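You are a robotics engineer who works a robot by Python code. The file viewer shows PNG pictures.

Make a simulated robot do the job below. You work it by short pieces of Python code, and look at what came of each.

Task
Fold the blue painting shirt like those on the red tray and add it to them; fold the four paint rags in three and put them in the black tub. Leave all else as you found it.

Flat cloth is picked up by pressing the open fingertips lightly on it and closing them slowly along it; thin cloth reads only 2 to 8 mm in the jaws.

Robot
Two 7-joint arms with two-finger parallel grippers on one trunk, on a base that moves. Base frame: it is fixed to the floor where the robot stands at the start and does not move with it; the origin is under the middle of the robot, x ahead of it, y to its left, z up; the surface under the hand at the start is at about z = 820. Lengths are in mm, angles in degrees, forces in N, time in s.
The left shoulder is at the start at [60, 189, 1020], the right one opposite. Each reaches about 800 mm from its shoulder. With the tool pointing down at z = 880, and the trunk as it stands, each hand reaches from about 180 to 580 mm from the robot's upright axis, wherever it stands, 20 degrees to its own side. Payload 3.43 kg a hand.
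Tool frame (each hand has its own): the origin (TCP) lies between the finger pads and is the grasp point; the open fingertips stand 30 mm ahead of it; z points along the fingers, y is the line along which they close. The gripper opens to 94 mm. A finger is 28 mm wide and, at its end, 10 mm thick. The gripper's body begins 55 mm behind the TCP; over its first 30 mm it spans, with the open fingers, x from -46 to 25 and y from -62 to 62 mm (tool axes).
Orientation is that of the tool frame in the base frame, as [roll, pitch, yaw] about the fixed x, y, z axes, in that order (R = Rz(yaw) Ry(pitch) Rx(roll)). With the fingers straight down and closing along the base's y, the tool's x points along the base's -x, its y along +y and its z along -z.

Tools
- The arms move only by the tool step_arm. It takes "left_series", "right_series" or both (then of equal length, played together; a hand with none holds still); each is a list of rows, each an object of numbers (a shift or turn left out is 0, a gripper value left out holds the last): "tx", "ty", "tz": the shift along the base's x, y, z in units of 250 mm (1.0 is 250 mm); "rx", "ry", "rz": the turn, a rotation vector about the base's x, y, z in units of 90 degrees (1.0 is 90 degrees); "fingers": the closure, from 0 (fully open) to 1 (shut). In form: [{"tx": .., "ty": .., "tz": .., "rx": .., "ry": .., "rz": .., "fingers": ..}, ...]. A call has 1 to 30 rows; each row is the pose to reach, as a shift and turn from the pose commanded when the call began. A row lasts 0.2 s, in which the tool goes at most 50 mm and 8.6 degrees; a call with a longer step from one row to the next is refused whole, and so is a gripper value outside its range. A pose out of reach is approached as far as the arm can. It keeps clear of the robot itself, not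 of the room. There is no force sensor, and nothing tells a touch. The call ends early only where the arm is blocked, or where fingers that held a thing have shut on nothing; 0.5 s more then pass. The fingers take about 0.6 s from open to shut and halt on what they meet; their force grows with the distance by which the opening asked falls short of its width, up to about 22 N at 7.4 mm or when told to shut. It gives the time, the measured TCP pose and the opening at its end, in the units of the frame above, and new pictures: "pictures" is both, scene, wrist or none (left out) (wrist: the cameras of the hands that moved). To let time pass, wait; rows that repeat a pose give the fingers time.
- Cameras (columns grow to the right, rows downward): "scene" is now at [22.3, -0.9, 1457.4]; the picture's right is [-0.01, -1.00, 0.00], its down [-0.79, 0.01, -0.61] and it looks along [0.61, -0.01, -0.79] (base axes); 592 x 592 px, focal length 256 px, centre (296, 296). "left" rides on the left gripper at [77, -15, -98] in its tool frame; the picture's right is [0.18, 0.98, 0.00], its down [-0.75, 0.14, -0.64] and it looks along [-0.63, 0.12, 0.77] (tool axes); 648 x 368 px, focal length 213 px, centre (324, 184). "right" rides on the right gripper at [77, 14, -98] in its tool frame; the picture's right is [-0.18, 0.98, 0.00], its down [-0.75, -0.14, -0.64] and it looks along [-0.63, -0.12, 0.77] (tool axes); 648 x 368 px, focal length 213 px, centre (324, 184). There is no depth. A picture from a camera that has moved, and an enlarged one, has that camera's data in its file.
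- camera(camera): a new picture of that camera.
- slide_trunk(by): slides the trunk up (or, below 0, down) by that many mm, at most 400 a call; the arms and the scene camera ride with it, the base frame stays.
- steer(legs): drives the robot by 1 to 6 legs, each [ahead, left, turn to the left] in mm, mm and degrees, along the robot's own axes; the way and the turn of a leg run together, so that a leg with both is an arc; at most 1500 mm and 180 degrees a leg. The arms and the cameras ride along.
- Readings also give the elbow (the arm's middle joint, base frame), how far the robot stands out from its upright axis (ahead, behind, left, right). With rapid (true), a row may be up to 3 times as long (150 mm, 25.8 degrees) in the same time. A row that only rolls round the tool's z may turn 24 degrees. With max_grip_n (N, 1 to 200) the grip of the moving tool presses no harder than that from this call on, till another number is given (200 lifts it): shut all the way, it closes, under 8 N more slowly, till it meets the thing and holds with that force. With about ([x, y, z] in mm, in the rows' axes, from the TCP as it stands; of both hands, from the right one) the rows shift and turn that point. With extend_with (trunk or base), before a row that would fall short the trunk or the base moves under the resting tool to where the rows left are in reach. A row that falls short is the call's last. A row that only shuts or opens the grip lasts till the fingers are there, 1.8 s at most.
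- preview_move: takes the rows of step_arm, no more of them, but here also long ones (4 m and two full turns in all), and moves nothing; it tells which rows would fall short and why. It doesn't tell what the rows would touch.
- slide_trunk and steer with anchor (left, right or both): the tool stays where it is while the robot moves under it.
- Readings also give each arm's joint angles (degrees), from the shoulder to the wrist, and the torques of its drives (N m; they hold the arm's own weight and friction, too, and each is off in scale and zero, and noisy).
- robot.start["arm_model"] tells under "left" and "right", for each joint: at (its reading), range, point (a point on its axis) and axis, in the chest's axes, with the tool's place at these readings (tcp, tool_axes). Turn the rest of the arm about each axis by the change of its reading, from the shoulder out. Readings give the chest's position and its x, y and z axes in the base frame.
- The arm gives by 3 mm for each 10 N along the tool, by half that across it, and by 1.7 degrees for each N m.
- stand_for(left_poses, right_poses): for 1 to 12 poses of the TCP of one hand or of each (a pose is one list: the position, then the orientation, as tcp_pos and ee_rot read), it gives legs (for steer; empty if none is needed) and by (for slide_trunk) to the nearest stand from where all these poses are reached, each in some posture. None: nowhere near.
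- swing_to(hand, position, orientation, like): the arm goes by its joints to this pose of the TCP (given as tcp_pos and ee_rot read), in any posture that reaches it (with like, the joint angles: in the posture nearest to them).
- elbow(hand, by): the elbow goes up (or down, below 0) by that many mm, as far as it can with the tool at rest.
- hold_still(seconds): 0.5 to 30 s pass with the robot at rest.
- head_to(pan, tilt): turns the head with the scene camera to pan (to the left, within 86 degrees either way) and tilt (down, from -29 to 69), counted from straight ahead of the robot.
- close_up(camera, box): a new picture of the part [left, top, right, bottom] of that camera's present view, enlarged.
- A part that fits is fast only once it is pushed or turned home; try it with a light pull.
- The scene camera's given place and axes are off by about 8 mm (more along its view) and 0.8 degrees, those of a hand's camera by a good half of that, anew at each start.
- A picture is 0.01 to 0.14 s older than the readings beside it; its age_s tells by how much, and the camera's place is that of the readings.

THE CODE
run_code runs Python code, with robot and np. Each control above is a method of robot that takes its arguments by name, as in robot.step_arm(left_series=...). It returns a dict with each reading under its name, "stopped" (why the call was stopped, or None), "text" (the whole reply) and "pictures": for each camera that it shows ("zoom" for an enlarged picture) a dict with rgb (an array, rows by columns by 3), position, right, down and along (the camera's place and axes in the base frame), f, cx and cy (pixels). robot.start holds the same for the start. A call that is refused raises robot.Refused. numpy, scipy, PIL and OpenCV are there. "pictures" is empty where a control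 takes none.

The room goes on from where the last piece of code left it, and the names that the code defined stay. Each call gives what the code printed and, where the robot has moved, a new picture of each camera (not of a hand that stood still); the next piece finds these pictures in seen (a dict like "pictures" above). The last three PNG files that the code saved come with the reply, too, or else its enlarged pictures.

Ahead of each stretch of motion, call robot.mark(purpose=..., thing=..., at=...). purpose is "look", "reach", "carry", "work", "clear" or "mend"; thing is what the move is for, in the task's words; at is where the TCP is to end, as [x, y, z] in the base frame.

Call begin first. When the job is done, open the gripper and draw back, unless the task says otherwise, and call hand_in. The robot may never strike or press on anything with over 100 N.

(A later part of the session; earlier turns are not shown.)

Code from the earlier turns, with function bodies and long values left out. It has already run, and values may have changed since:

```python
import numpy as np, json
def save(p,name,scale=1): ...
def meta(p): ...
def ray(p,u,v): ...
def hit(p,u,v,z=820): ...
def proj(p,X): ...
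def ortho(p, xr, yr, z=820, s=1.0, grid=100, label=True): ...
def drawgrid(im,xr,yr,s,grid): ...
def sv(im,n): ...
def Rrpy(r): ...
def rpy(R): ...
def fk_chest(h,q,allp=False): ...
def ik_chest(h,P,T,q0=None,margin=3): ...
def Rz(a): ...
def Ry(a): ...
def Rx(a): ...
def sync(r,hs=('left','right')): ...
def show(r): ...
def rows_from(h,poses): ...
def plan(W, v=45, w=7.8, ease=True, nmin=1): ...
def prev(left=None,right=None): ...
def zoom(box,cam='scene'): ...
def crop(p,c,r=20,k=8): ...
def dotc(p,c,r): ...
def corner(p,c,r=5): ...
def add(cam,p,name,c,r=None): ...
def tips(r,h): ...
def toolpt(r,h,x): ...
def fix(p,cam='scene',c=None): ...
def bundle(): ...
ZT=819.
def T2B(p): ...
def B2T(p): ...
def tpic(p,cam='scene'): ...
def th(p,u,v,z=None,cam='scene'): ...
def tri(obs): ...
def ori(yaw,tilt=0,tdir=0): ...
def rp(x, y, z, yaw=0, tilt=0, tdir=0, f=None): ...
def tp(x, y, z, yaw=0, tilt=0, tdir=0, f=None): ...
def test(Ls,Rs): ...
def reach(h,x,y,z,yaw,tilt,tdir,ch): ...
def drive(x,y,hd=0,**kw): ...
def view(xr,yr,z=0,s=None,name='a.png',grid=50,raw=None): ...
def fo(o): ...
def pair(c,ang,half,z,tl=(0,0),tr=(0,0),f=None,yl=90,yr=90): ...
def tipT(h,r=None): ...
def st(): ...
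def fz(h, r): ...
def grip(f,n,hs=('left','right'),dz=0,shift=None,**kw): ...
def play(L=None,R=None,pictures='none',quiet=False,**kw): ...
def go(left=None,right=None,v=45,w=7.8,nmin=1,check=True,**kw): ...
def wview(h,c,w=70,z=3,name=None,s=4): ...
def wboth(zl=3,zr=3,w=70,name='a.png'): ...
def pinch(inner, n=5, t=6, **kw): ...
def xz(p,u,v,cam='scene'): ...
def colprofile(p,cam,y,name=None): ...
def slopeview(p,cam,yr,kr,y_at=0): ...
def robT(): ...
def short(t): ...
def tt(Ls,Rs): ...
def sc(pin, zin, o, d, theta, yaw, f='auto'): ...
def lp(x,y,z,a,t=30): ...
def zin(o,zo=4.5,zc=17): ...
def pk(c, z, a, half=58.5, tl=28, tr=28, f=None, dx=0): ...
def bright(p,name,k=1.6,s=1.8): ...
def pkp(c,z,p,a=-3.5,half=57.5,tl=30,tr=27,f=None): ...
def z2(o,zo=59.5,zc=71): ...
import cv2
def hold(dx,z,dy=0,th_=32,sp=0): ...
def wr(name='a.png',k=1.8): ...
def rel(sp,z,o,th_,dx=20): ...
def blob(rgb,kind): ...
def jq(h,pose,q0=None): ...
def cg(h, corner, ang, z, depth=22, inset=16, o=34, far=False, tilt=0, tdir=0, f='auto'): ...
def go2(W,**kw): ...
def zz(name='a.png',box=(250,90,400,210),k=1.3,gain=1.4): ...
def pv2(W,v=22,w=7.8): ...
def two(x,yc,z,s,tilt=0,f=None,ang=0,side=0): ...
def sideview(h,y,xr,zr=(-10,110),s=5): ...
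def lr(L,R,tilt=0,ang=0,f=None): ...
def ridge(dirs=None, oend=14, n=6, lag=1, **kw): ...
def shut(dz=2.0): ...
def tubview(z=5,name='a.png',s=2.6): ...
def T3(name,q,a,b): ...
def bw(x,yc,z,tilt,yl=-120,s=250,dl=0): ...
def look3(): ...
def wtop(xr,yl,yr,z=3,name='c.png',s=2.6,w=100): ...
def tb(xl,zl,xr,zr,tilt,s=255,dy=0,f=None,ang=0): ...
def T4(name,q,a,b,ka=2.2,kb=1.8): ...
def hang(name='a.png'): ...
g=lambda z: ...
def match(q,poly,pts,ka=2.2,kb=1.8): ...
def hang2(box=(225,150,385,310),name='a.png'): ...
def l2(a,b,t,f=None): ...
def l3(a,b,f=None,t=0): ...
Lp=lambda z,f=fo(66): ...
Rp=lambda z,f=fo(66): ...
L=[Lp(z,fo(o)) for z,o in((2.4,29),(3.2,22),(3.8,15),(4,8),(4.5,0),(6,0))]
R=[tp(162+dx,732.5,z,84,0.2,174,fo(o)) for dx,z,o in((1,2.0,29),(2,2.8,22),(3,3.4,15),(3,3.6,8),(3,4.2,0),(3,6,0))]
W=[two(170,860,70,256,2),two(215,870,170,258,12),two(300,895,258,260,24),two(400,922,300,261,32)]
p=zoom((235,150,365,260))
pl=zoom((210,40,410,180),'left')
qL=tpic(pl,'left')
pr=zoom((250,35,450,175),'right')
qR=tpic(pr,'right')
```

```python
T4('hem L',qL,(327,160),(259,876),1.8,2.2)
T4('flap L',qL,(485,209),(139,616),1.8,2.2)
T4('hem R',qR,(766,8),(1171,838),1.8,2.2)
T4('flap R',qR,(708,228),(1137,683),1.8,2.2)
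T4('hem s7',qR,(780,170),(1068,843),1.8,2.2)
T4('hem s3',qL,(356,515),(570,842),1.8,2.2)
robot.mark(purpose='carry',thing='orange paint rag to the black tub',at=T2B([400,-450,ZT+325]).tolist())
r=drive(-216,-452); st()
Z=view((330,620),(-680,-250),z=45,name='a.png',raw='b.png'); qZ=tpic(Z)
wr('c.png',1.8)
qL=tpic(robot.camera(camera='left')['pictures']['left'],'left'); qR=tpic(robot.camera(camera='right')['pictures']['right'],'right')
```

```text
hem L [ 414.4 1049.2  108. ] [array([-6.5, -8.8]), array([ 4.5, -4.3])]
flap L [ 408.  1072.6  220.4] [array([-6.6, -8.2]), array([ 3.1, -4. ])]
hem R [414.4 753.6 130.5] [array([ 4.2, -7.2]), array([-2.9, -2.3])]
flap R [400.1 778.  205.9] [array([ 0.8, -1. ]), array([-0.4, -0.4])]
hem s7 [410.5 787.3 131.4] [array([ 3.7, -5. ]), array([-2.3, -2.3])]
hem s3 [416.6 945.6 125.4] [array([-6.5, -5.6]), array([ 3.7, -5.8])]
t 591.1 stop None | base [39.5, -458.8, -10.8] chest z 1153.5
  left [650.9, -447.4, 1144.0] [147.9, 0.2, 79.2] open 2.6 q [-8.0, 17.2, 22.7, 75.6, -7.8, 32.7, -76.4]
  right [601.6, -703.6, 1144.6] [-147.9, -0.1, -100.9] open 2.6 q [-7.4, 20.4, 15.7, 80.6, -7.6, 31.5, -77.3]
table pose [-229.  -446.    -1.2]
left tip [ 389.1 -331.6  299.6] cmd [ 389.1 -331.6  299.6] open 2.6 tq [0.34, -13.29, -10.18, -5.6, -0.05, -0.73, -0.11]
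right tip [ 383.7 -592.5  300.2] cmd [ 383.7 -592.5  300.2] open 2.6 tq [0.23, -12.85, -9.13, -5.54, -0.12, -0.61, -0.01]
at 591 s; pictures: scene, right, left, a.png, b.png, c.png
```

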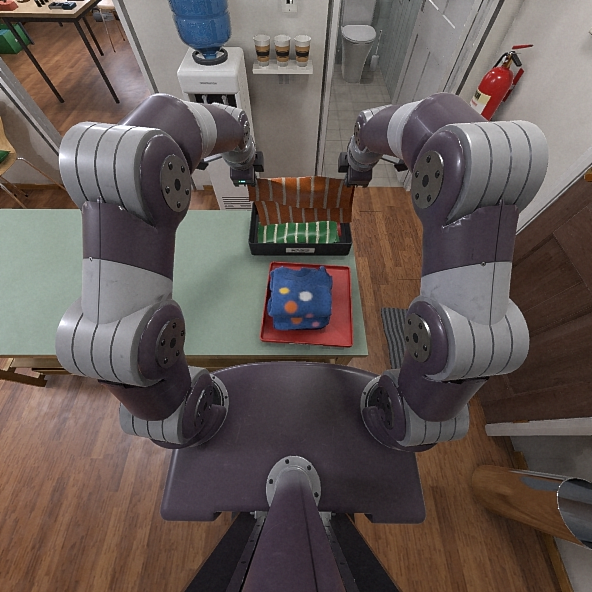

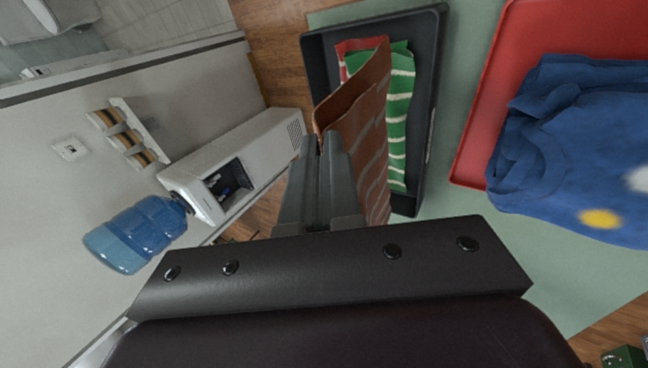

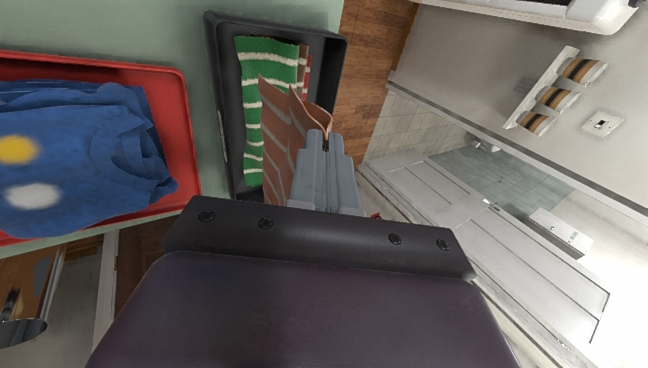

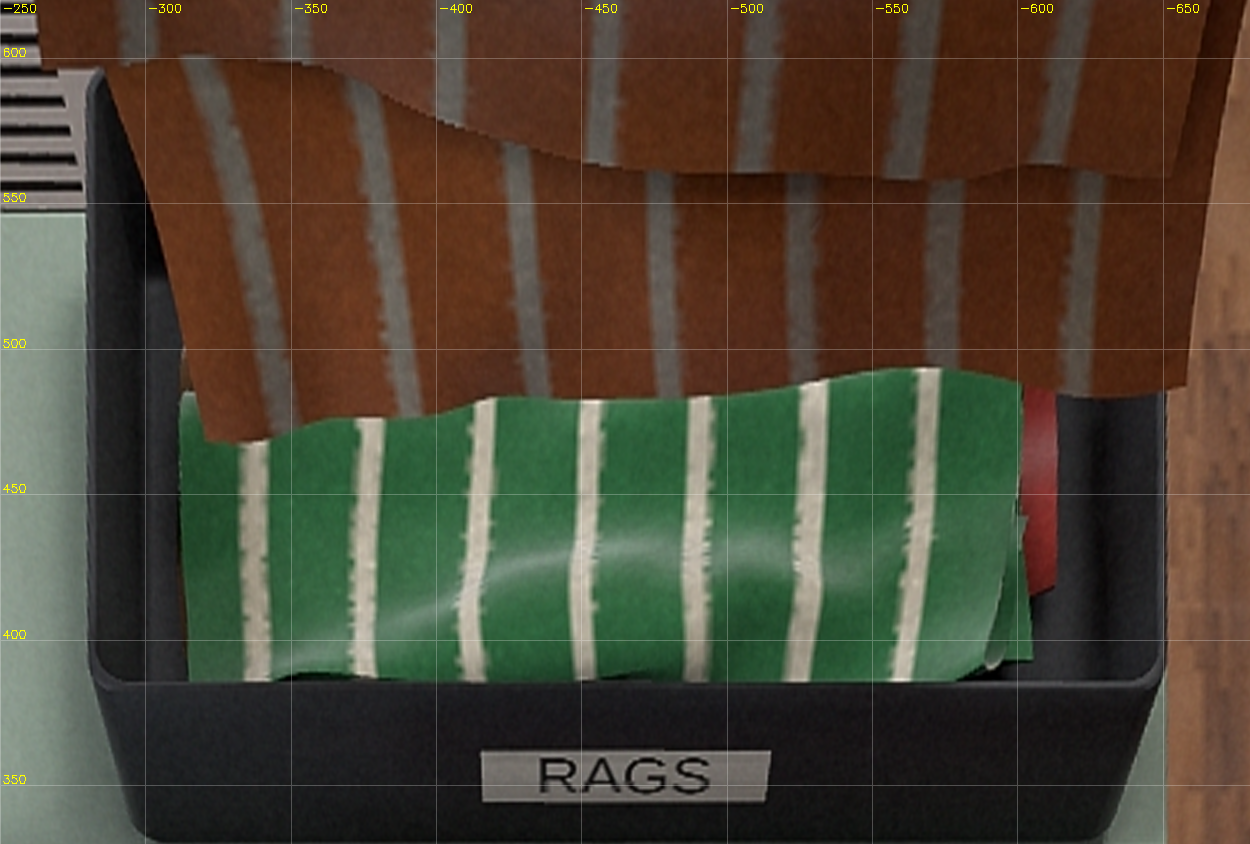

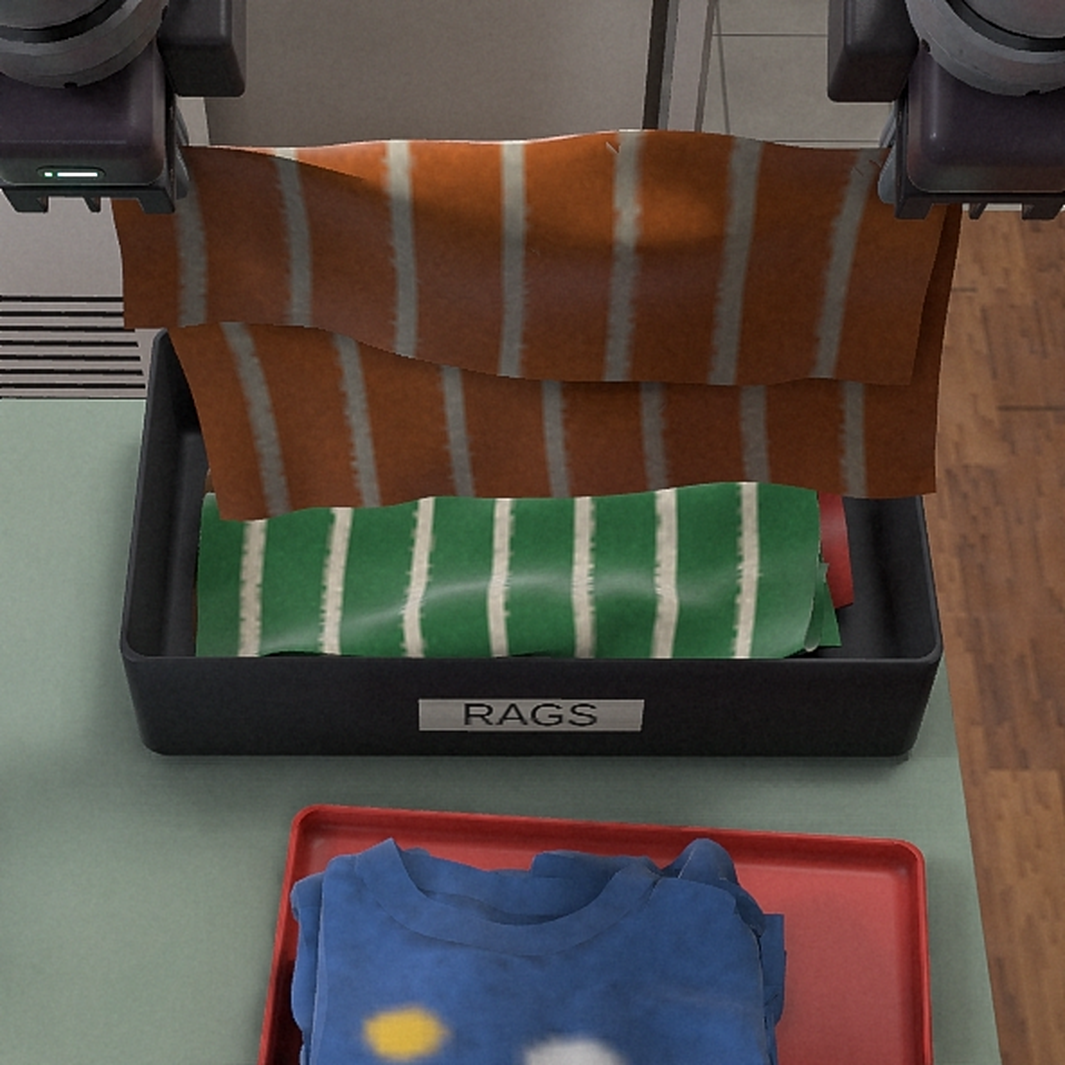

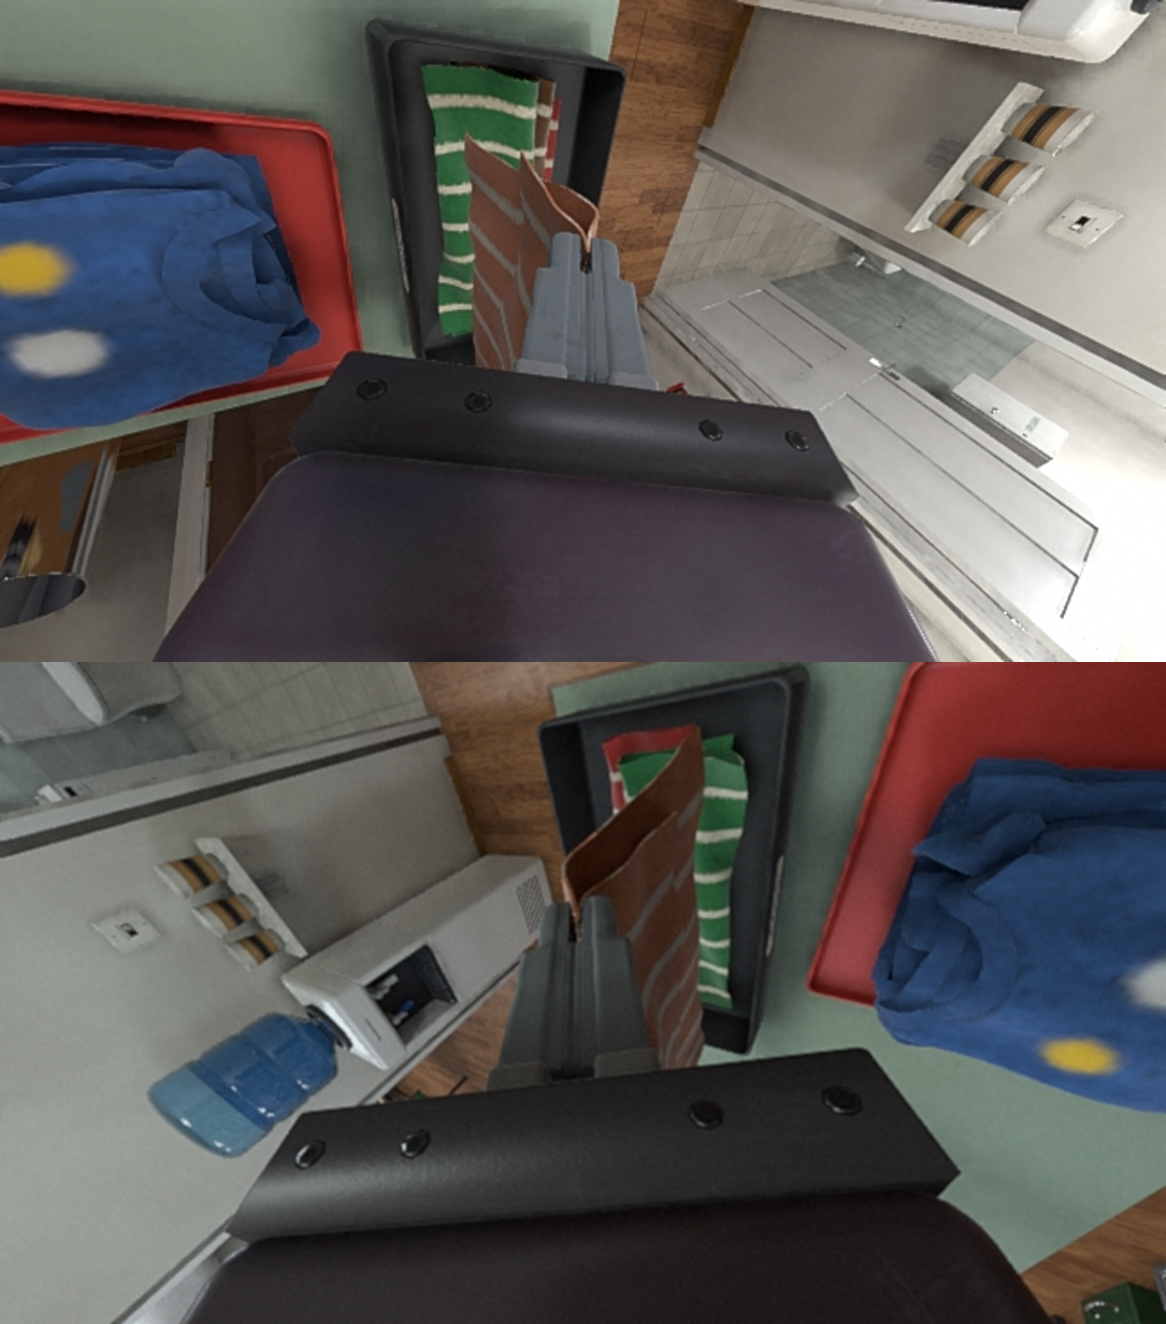

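```python
robot.mark(purpose='work',thing='orange paint rag, second fold in the black tub',at=T2B([505,-455,ZT+165]).tolist())
YT=-454
W=[tb(386,238,392,243,32,261),tb(412,213,414,222,32,261),tb(460,173,461,186,32,261),tb(506,131,506,150,32,261)]
print(pv2(W)); go2(W,v=22,quiet=True); st()
Z=view((370,600),(-660,-270),z=48,name='a.png',raw=None); qZ=tpic(Z)
zz('b.png',box=(190,30,440,210),k=1.25,gain=1.4)
tubview(48,'c.png')
```

```text
(12, 'every row is in reach')
left tip [ 505.4 -324.   130.4] cmd [ 506.  -323.5  131. ] open 2.6 tq [0.33, -19.03, -10.9, -5.22, -0.12, -0.77, -0.04]
right tip [ 505.6 -584.7  149.6] cmd [ 506.  -584.5  150. ] open 2.6 tq [0.16, -18.27, -10.33, -5.7, -0.12, -0.7, -0.02]
at 595 s; pictures: scene, right, left, a.png, b.png, c.png
```

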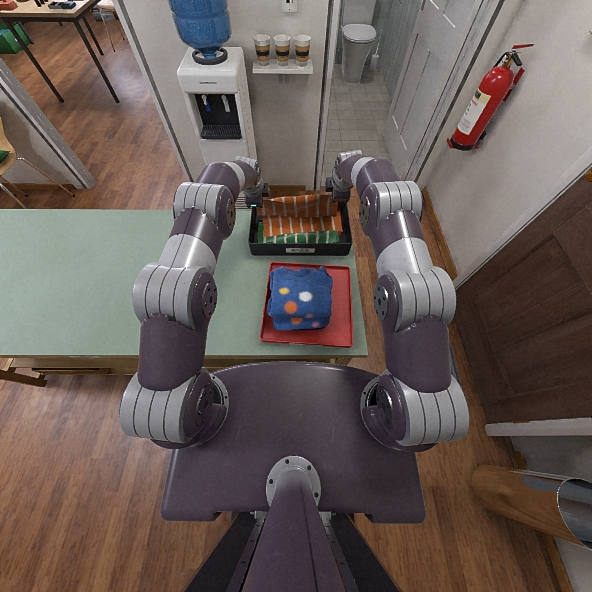

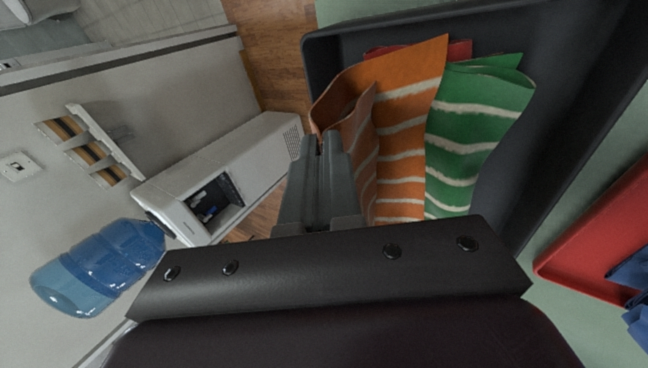

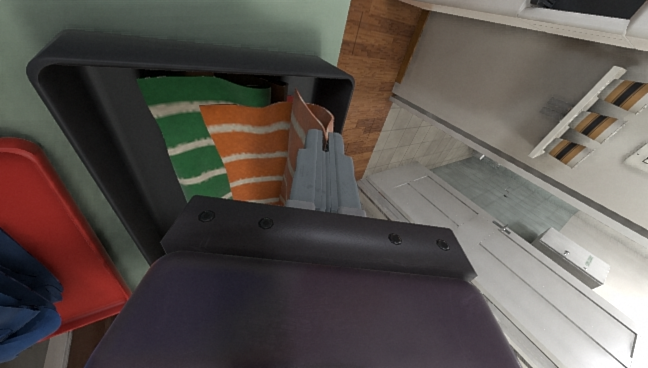

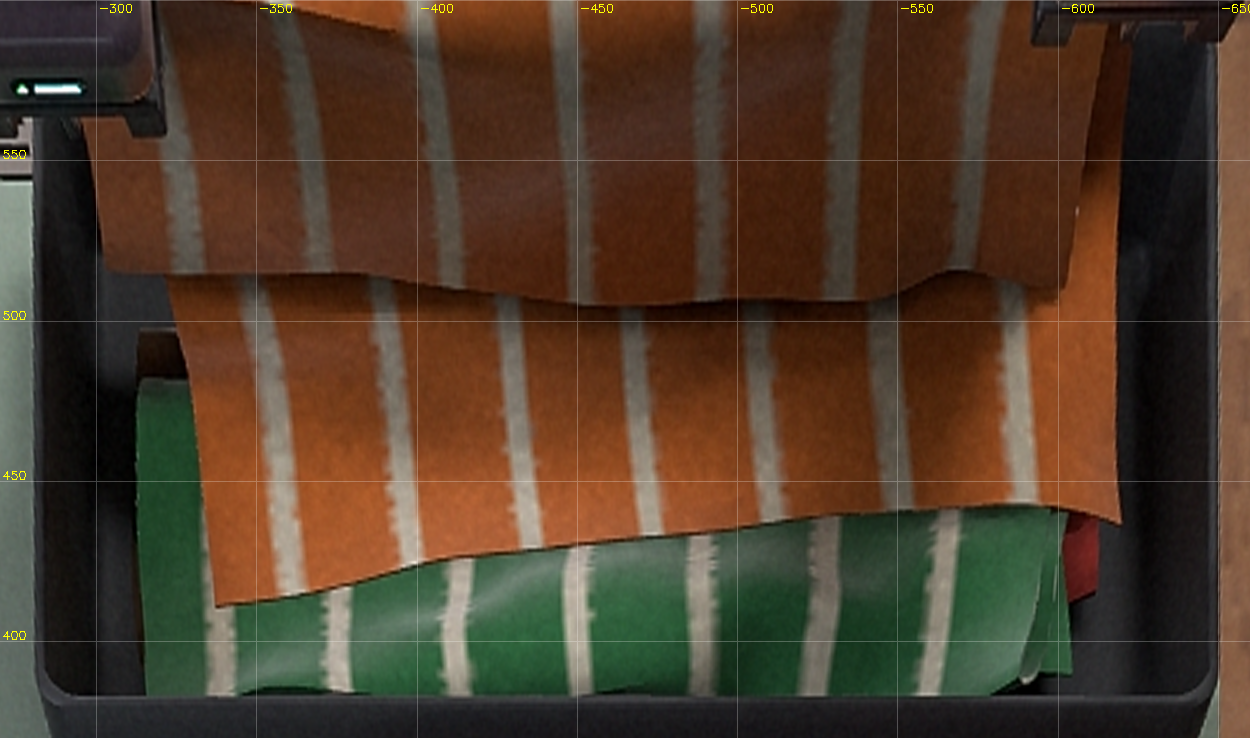

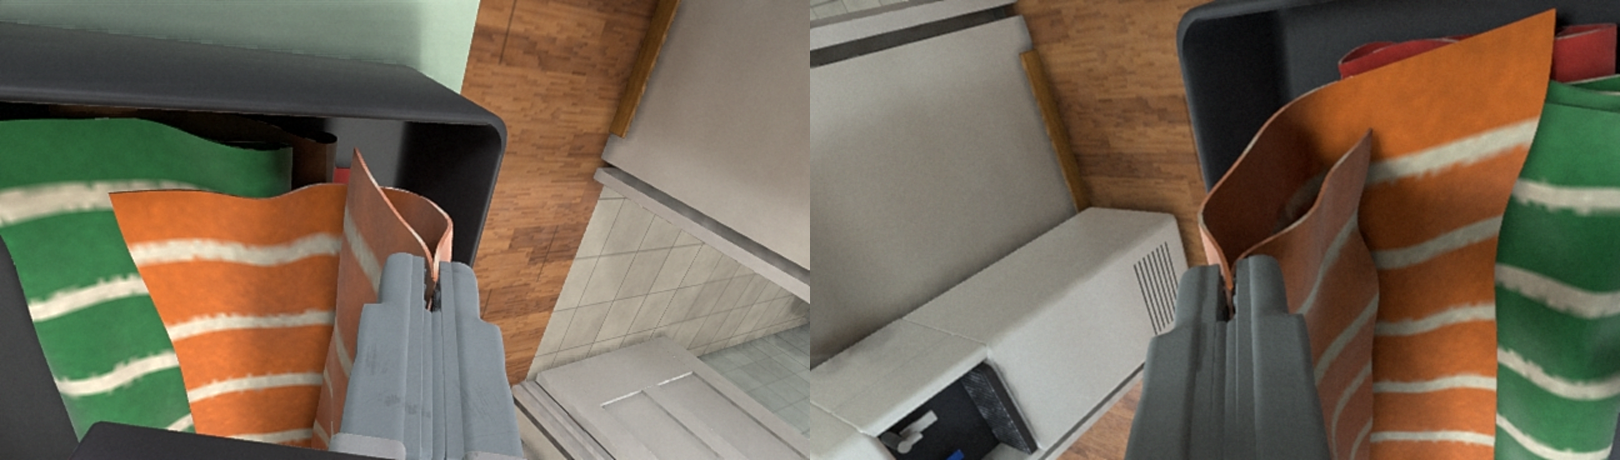

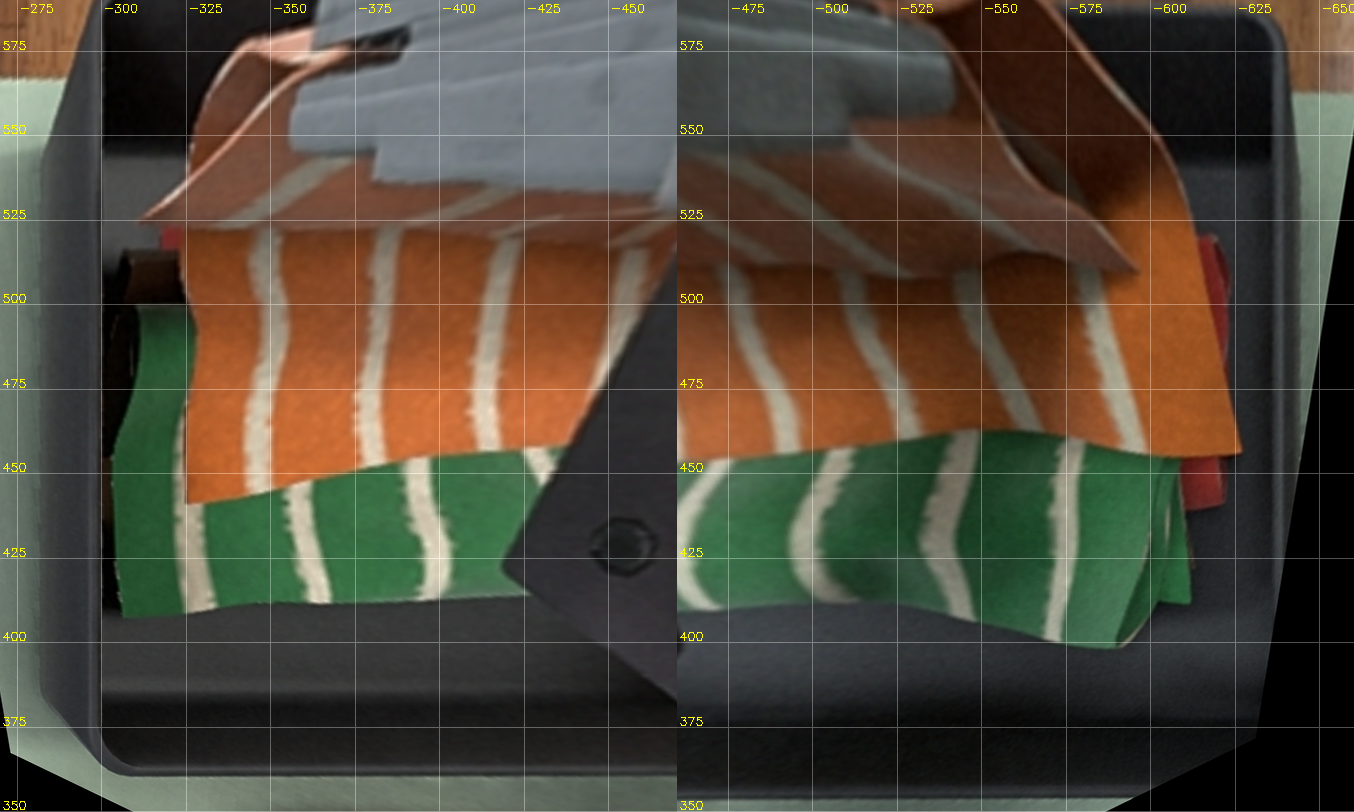

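```python
p=zoom((252,175,352,275)); qZ=tpic(p); sv(np.clip(cv2.resize(p['rgb'],None,fx=2.2,fy=2.2,interpolation=cv2.INTER_CUBIC)*1.5,0,255).astype(np.uint8),'a.png')
pl=zoom((120,50,380,200),'left'); qL=tpic(pl,'left'); pr=zoom((290,20,550,170),'right'); qR=tpic(pr,'right')
sv(np.vstack([np.clip(cv2.resize(q['rgb'],None,fx=1.8,fy=1.8,interpolation=cv2.INTER_CUBIC)*1.4,0,255).astype(np.uint8) for q in(pl,pr)]),'c.png')
```

```text
at 595 s; pictures: a.png, c.png
```

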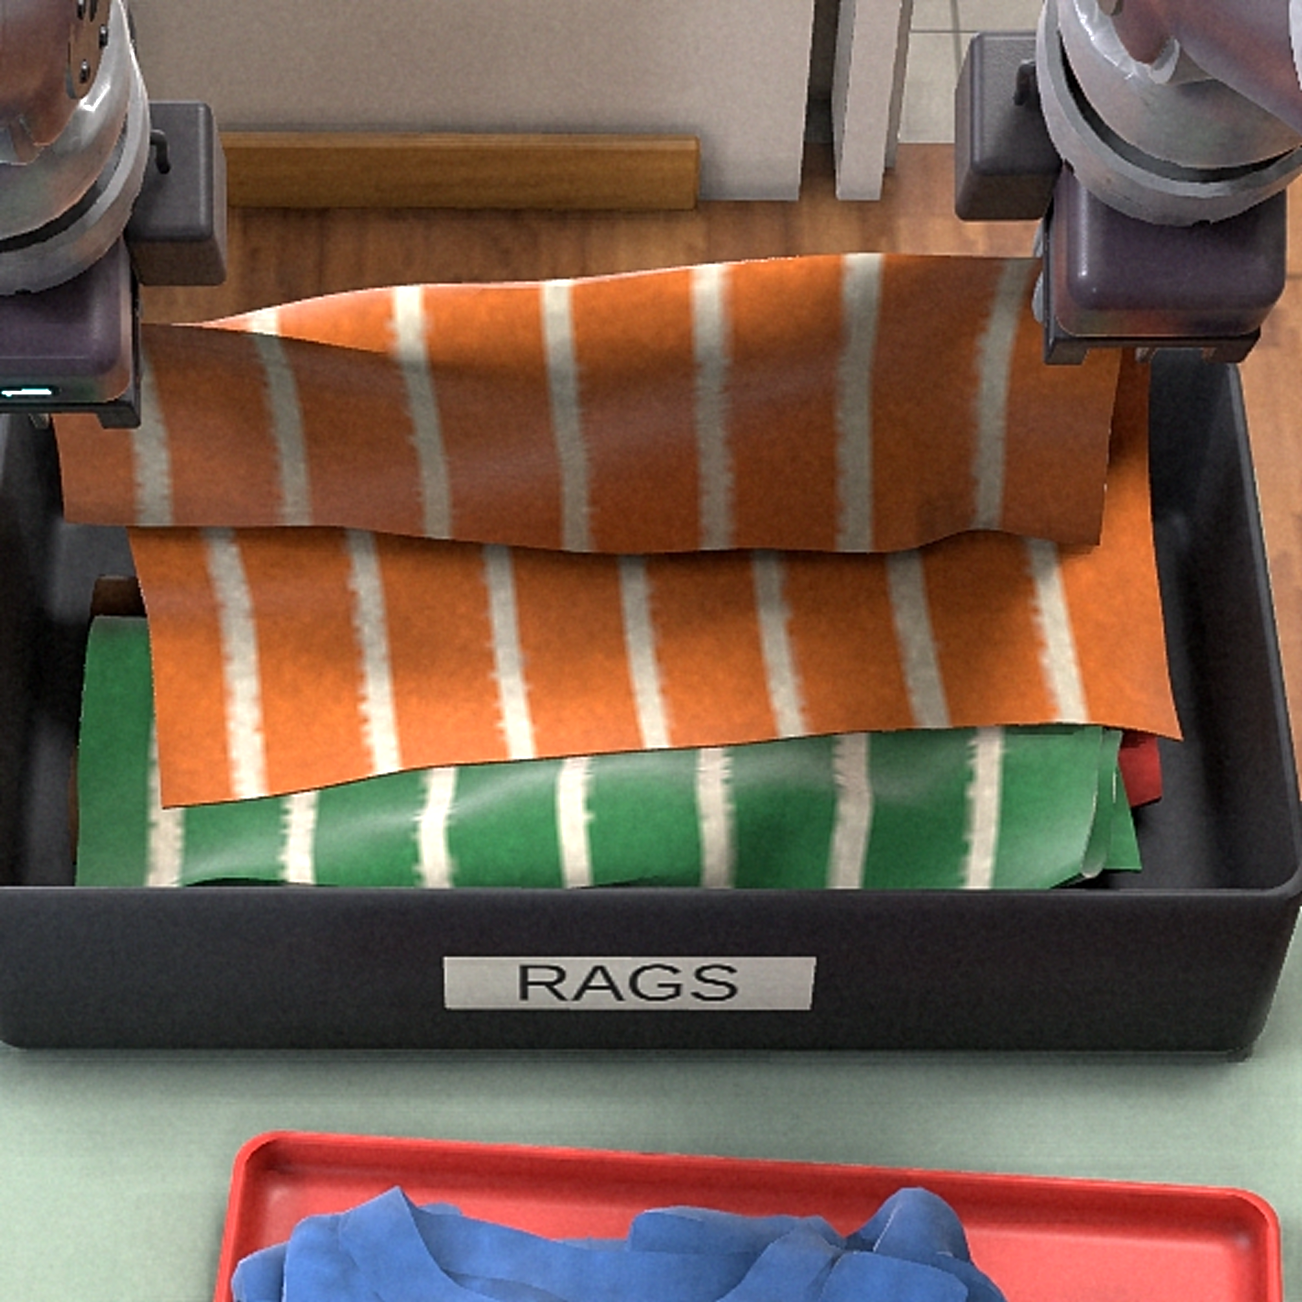

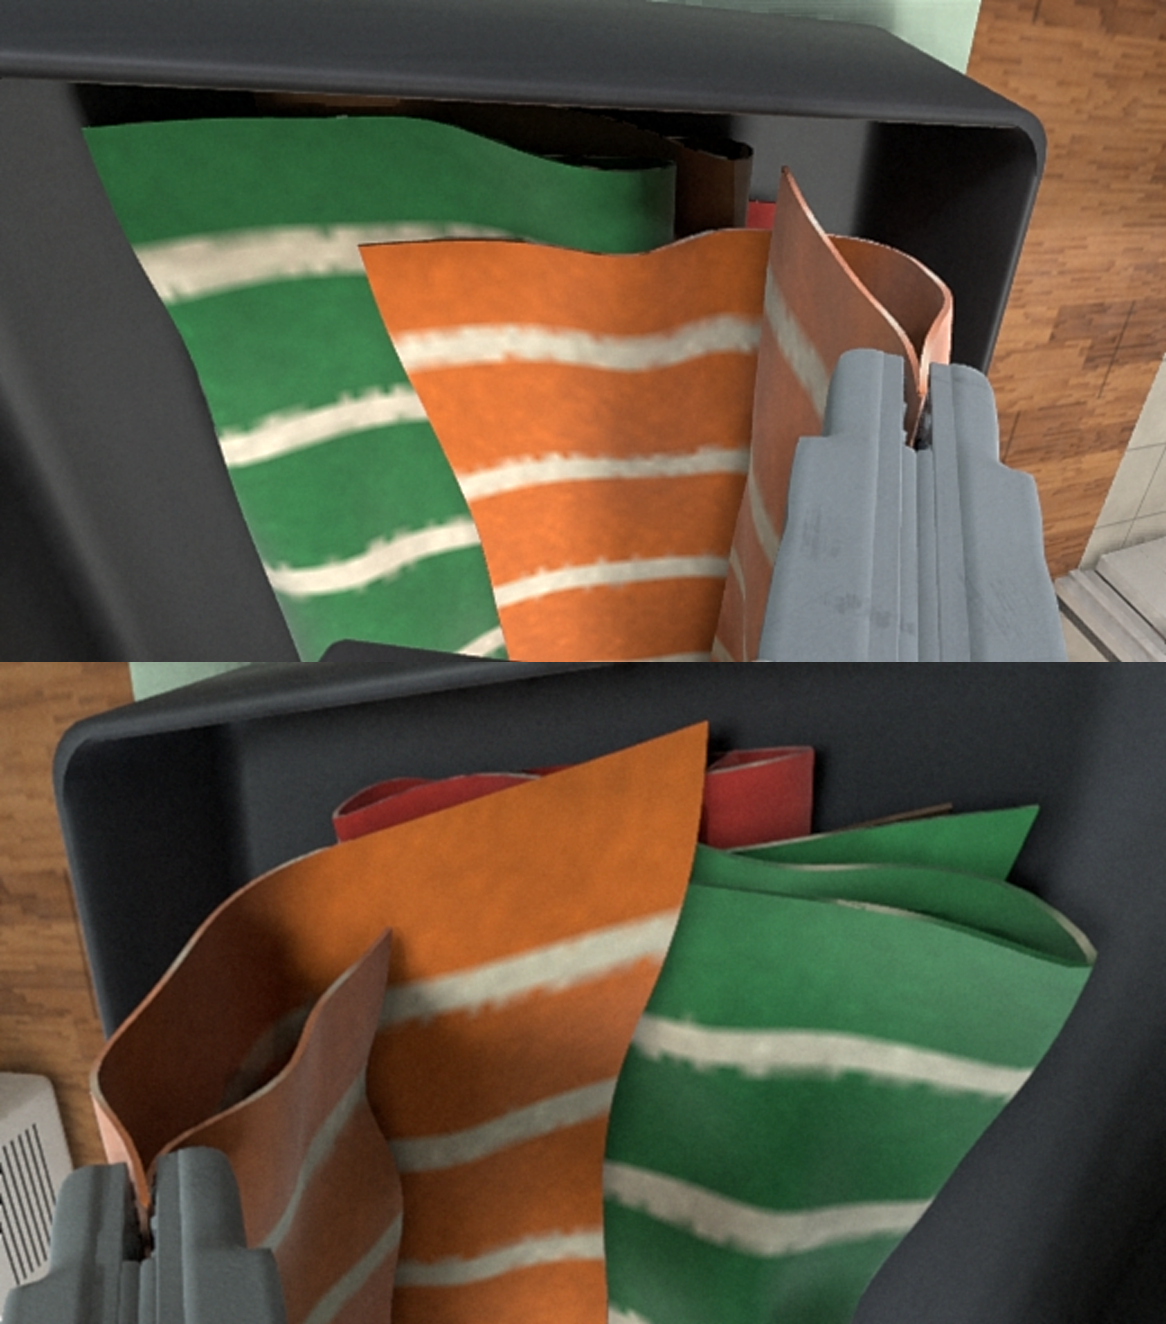

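```python
k2=dict(ka=1.8,kb=2.2)
T4('hem L',qL,(358,244),(163,807),**k2); T4('hem s1',qL,(402,352),(252,798),**k2); T4('hem s3',qL,(498,592),(523,758),**k2)
T4('flap L',qL,(786,168),(65,521),**k2); T4('green far L',qL,(673,166),(93,617),**k2); T4('brown far L',qL,(750,148),(95,578),**k2)
T4('hem R',qR,(707,59),(1182,740),**k2); T4('hem s7',qR,(676,270),(1073,723),**k2); T4('hem s6',qR,(612,435),(933,726),**k2); T4('hem s5',qR,(604,582),(793,737),**k2)
T4('flap R',qR,(389,268),(1099,545),**k2); T4('green hem R',qR,(1039,143),(1141,869),**k2); T4('red near R',qR,(812,85),(1161,795),**k2)
```

```text
hem L [ 441.8 -334.8   17. ] [array([-6.9, -7.5]), array([ 3.8, -3.3])]
hem s1 [ 446.4 -360.1   16.4] [array([-7. , -6.7]), array([ 3.8, -4. ])]
hem s3 [ 460.8 -437.1   17.5] [array([-4.7, -3.4]), array([ 2.3, -3.9])]
flap L [ 518.4 -305.6   53.4] [array([-7.4, -8.3]), array([ 3.4, -5. ])]
green far L [ 502.7 -312.6   31.4] [array([-7.5, -9.2]), array([ 4.2, -4.9])]
brown far L [ 523.4 -310.7   26. ] [array([-6.2, -7.4]), array([ 3.4, -4.4])]
hem R [ 459.  -624.3   25. ] [array([ 2.5, -4.1]), array([-1.6, -0.9])]
hem s7 [ 457.4 -591.8   33.6] [array([ 2.3, -2.8]), array([-1.3, -1. ])]
hem s6 [ 466.3 -553.2   23.2] [array([ 2.7, -2.7]), array([-1.5, -1.6])]
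hem s5 [ 463.8 -512.8   21.4] [array([ 2.7, -2.2]), array([-1.4, -1.8])]
flap R [ 505.9 -599.9   54.7] [array([ 2.5, -3.1]), array([-1.3, -1.5])]
green hem R [ 409.3 -608.1   26.9] [array([ 3.6, -4.3]), array([-1.6, -0.8])]
red near R [ 442.6 -617.8   20.1] [array([ 2.5, -3.6]), array([-1.4, -0.7])]
at 595 s; pictures: none, as the robot has not moved
```

```python
robot.mark(purpose='mend',thing='orange paint rag, hem on the pile',at=T2B([508,-452,ZT+145]).tolist())
YT=-452
W=[tb(462,190,464,192,32,261),tb(420,236,428,228,32,261),tb(384,232,398,224,32,261),tb(391,205,413,202,32,261),tb(440,163,456,161,32,261),tb(508,112,508,128,32,261)]
print(pv2(W)); go2(W,v=22,quiet=True); st()
Z=view((370,600),(-660,-270),z=25,name='a.png',raw=None); qZ=tpic(Z)
zz('b.png',box=(190,30,440,210),k=1.25,gain=1.4)
tubview(25,'c.png')
```

```text
(18, 'every row is in reach')
left tip [ 508.1 -321.9  111.4] cmd [ 508.  -321.5  112. ] open 2.6 tq [0.38, -19.43, -11.09, -5.27, -0.05, -0.74, -0.06]
right tip [ 508.  -582.8  127.4] cmd [ 508.  -582.5  128. ] open 2.6 tq [0.09, -19.24, -10.56, -5.25, -0.05, -0.68, -0.04]
at 600 s; pictures: scene, right, left, a.png, b.png, c.png
```

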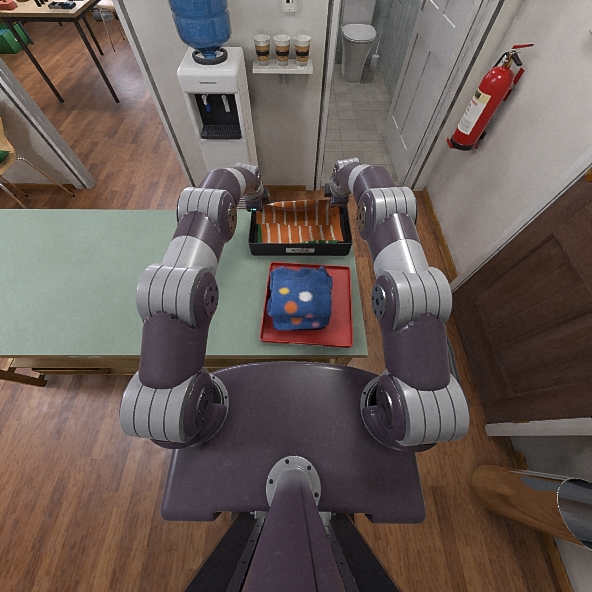

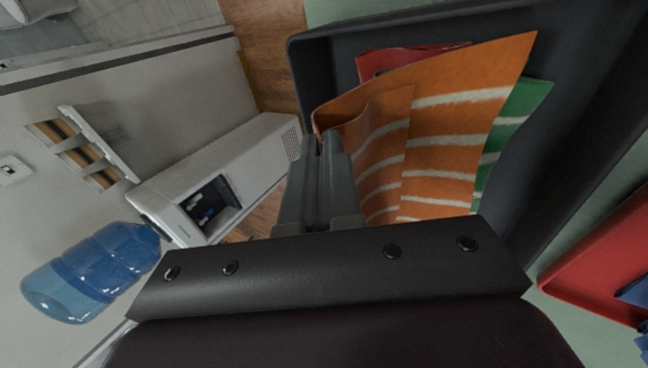

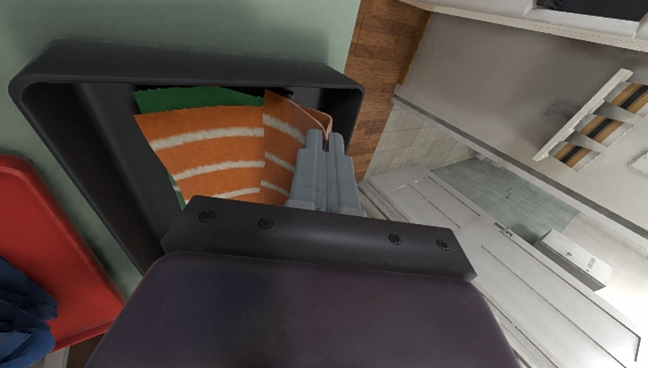

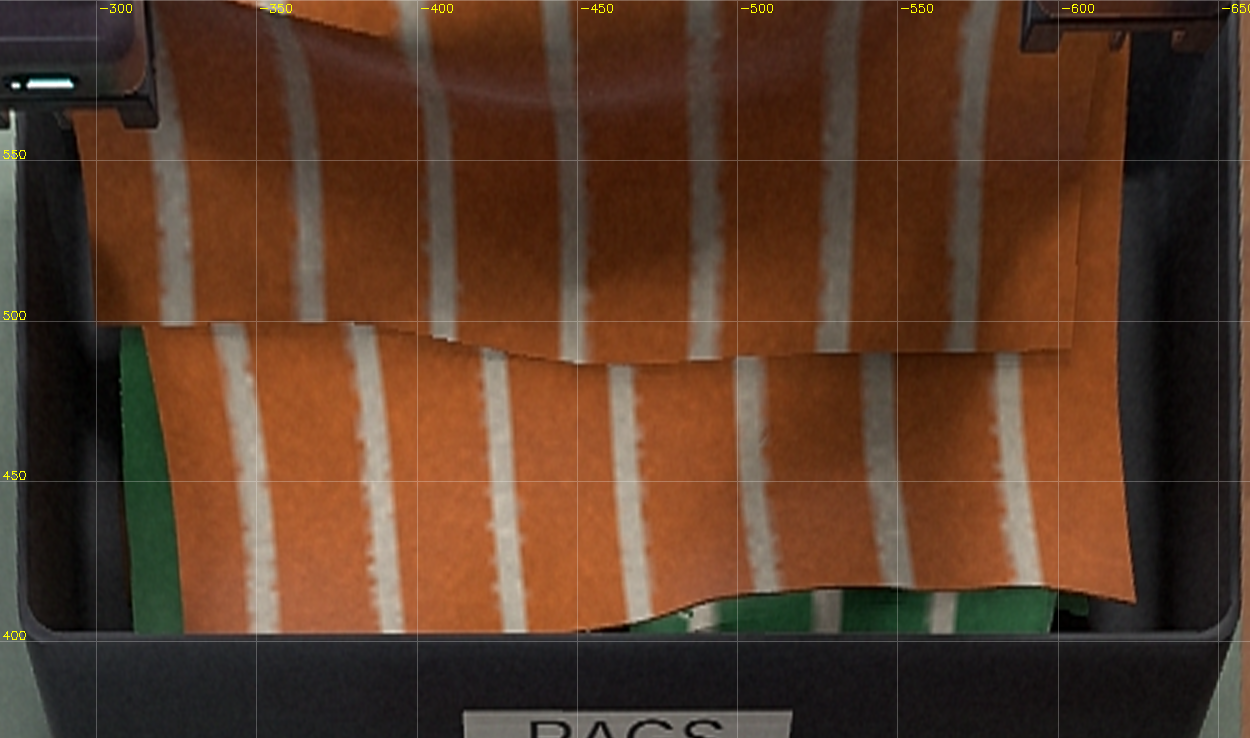

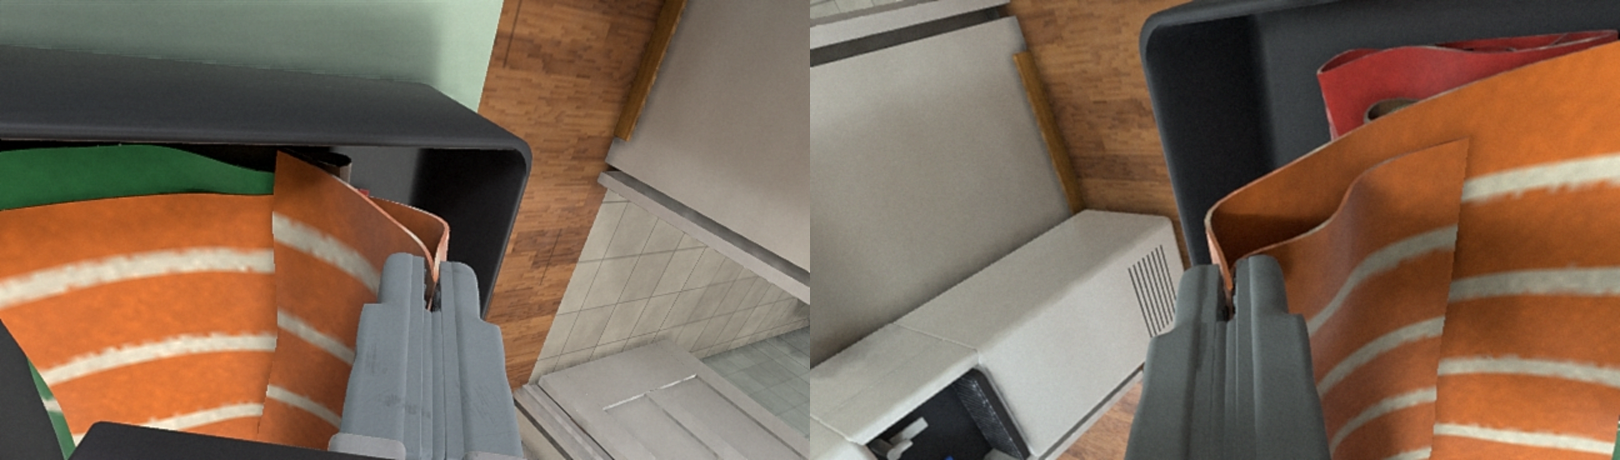

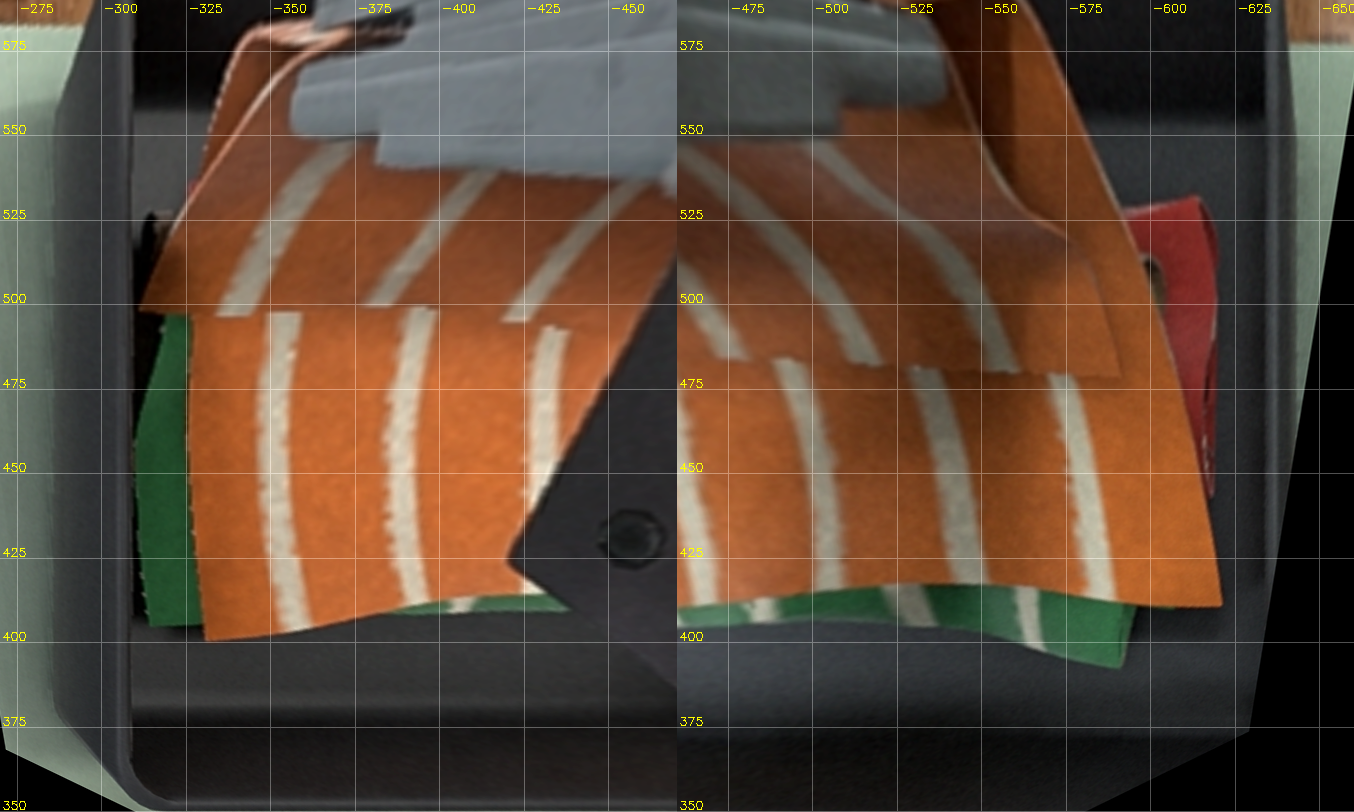

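```python
robot.mark(purpose='work',thing='orange paint rag, second fold in the black tub',at=T2B([420,-452,ZT+80]).tolist())
W=[tb(523,114,524,132,33,261),tb(498,113,492,133,32,261),tb(470,103,462,124,30,261)]
print(pv2(W)); go2(W,v=16,quiet=True); st()
zz('b.png',box=(215,40,440,200),k=1.25,gain=1.5)
tubview(25,'c.png')
Z=view((370,600),(-660,-270),z=25,name='a.png',raw=None)
```

```text
(5, 'every row is in reach')
left tip [ 469.6 -322.9  102.7] cmd [ 470.  -321.5  103. ] open 2.6 tq [0.44, -17.39, -11.12, -5.33, 0.04, -0.6, -0.12]
right tip [ 461.4 -582.6  123.4] cmd [ 462.  -582.5  124. ] open 2.6 tq [0.4, -16.99, -10.48, -5.29, 0.05, -0.49, -0.1]
at 602 s; pictures: scene, right, left, b.png, c.png, a.png
```

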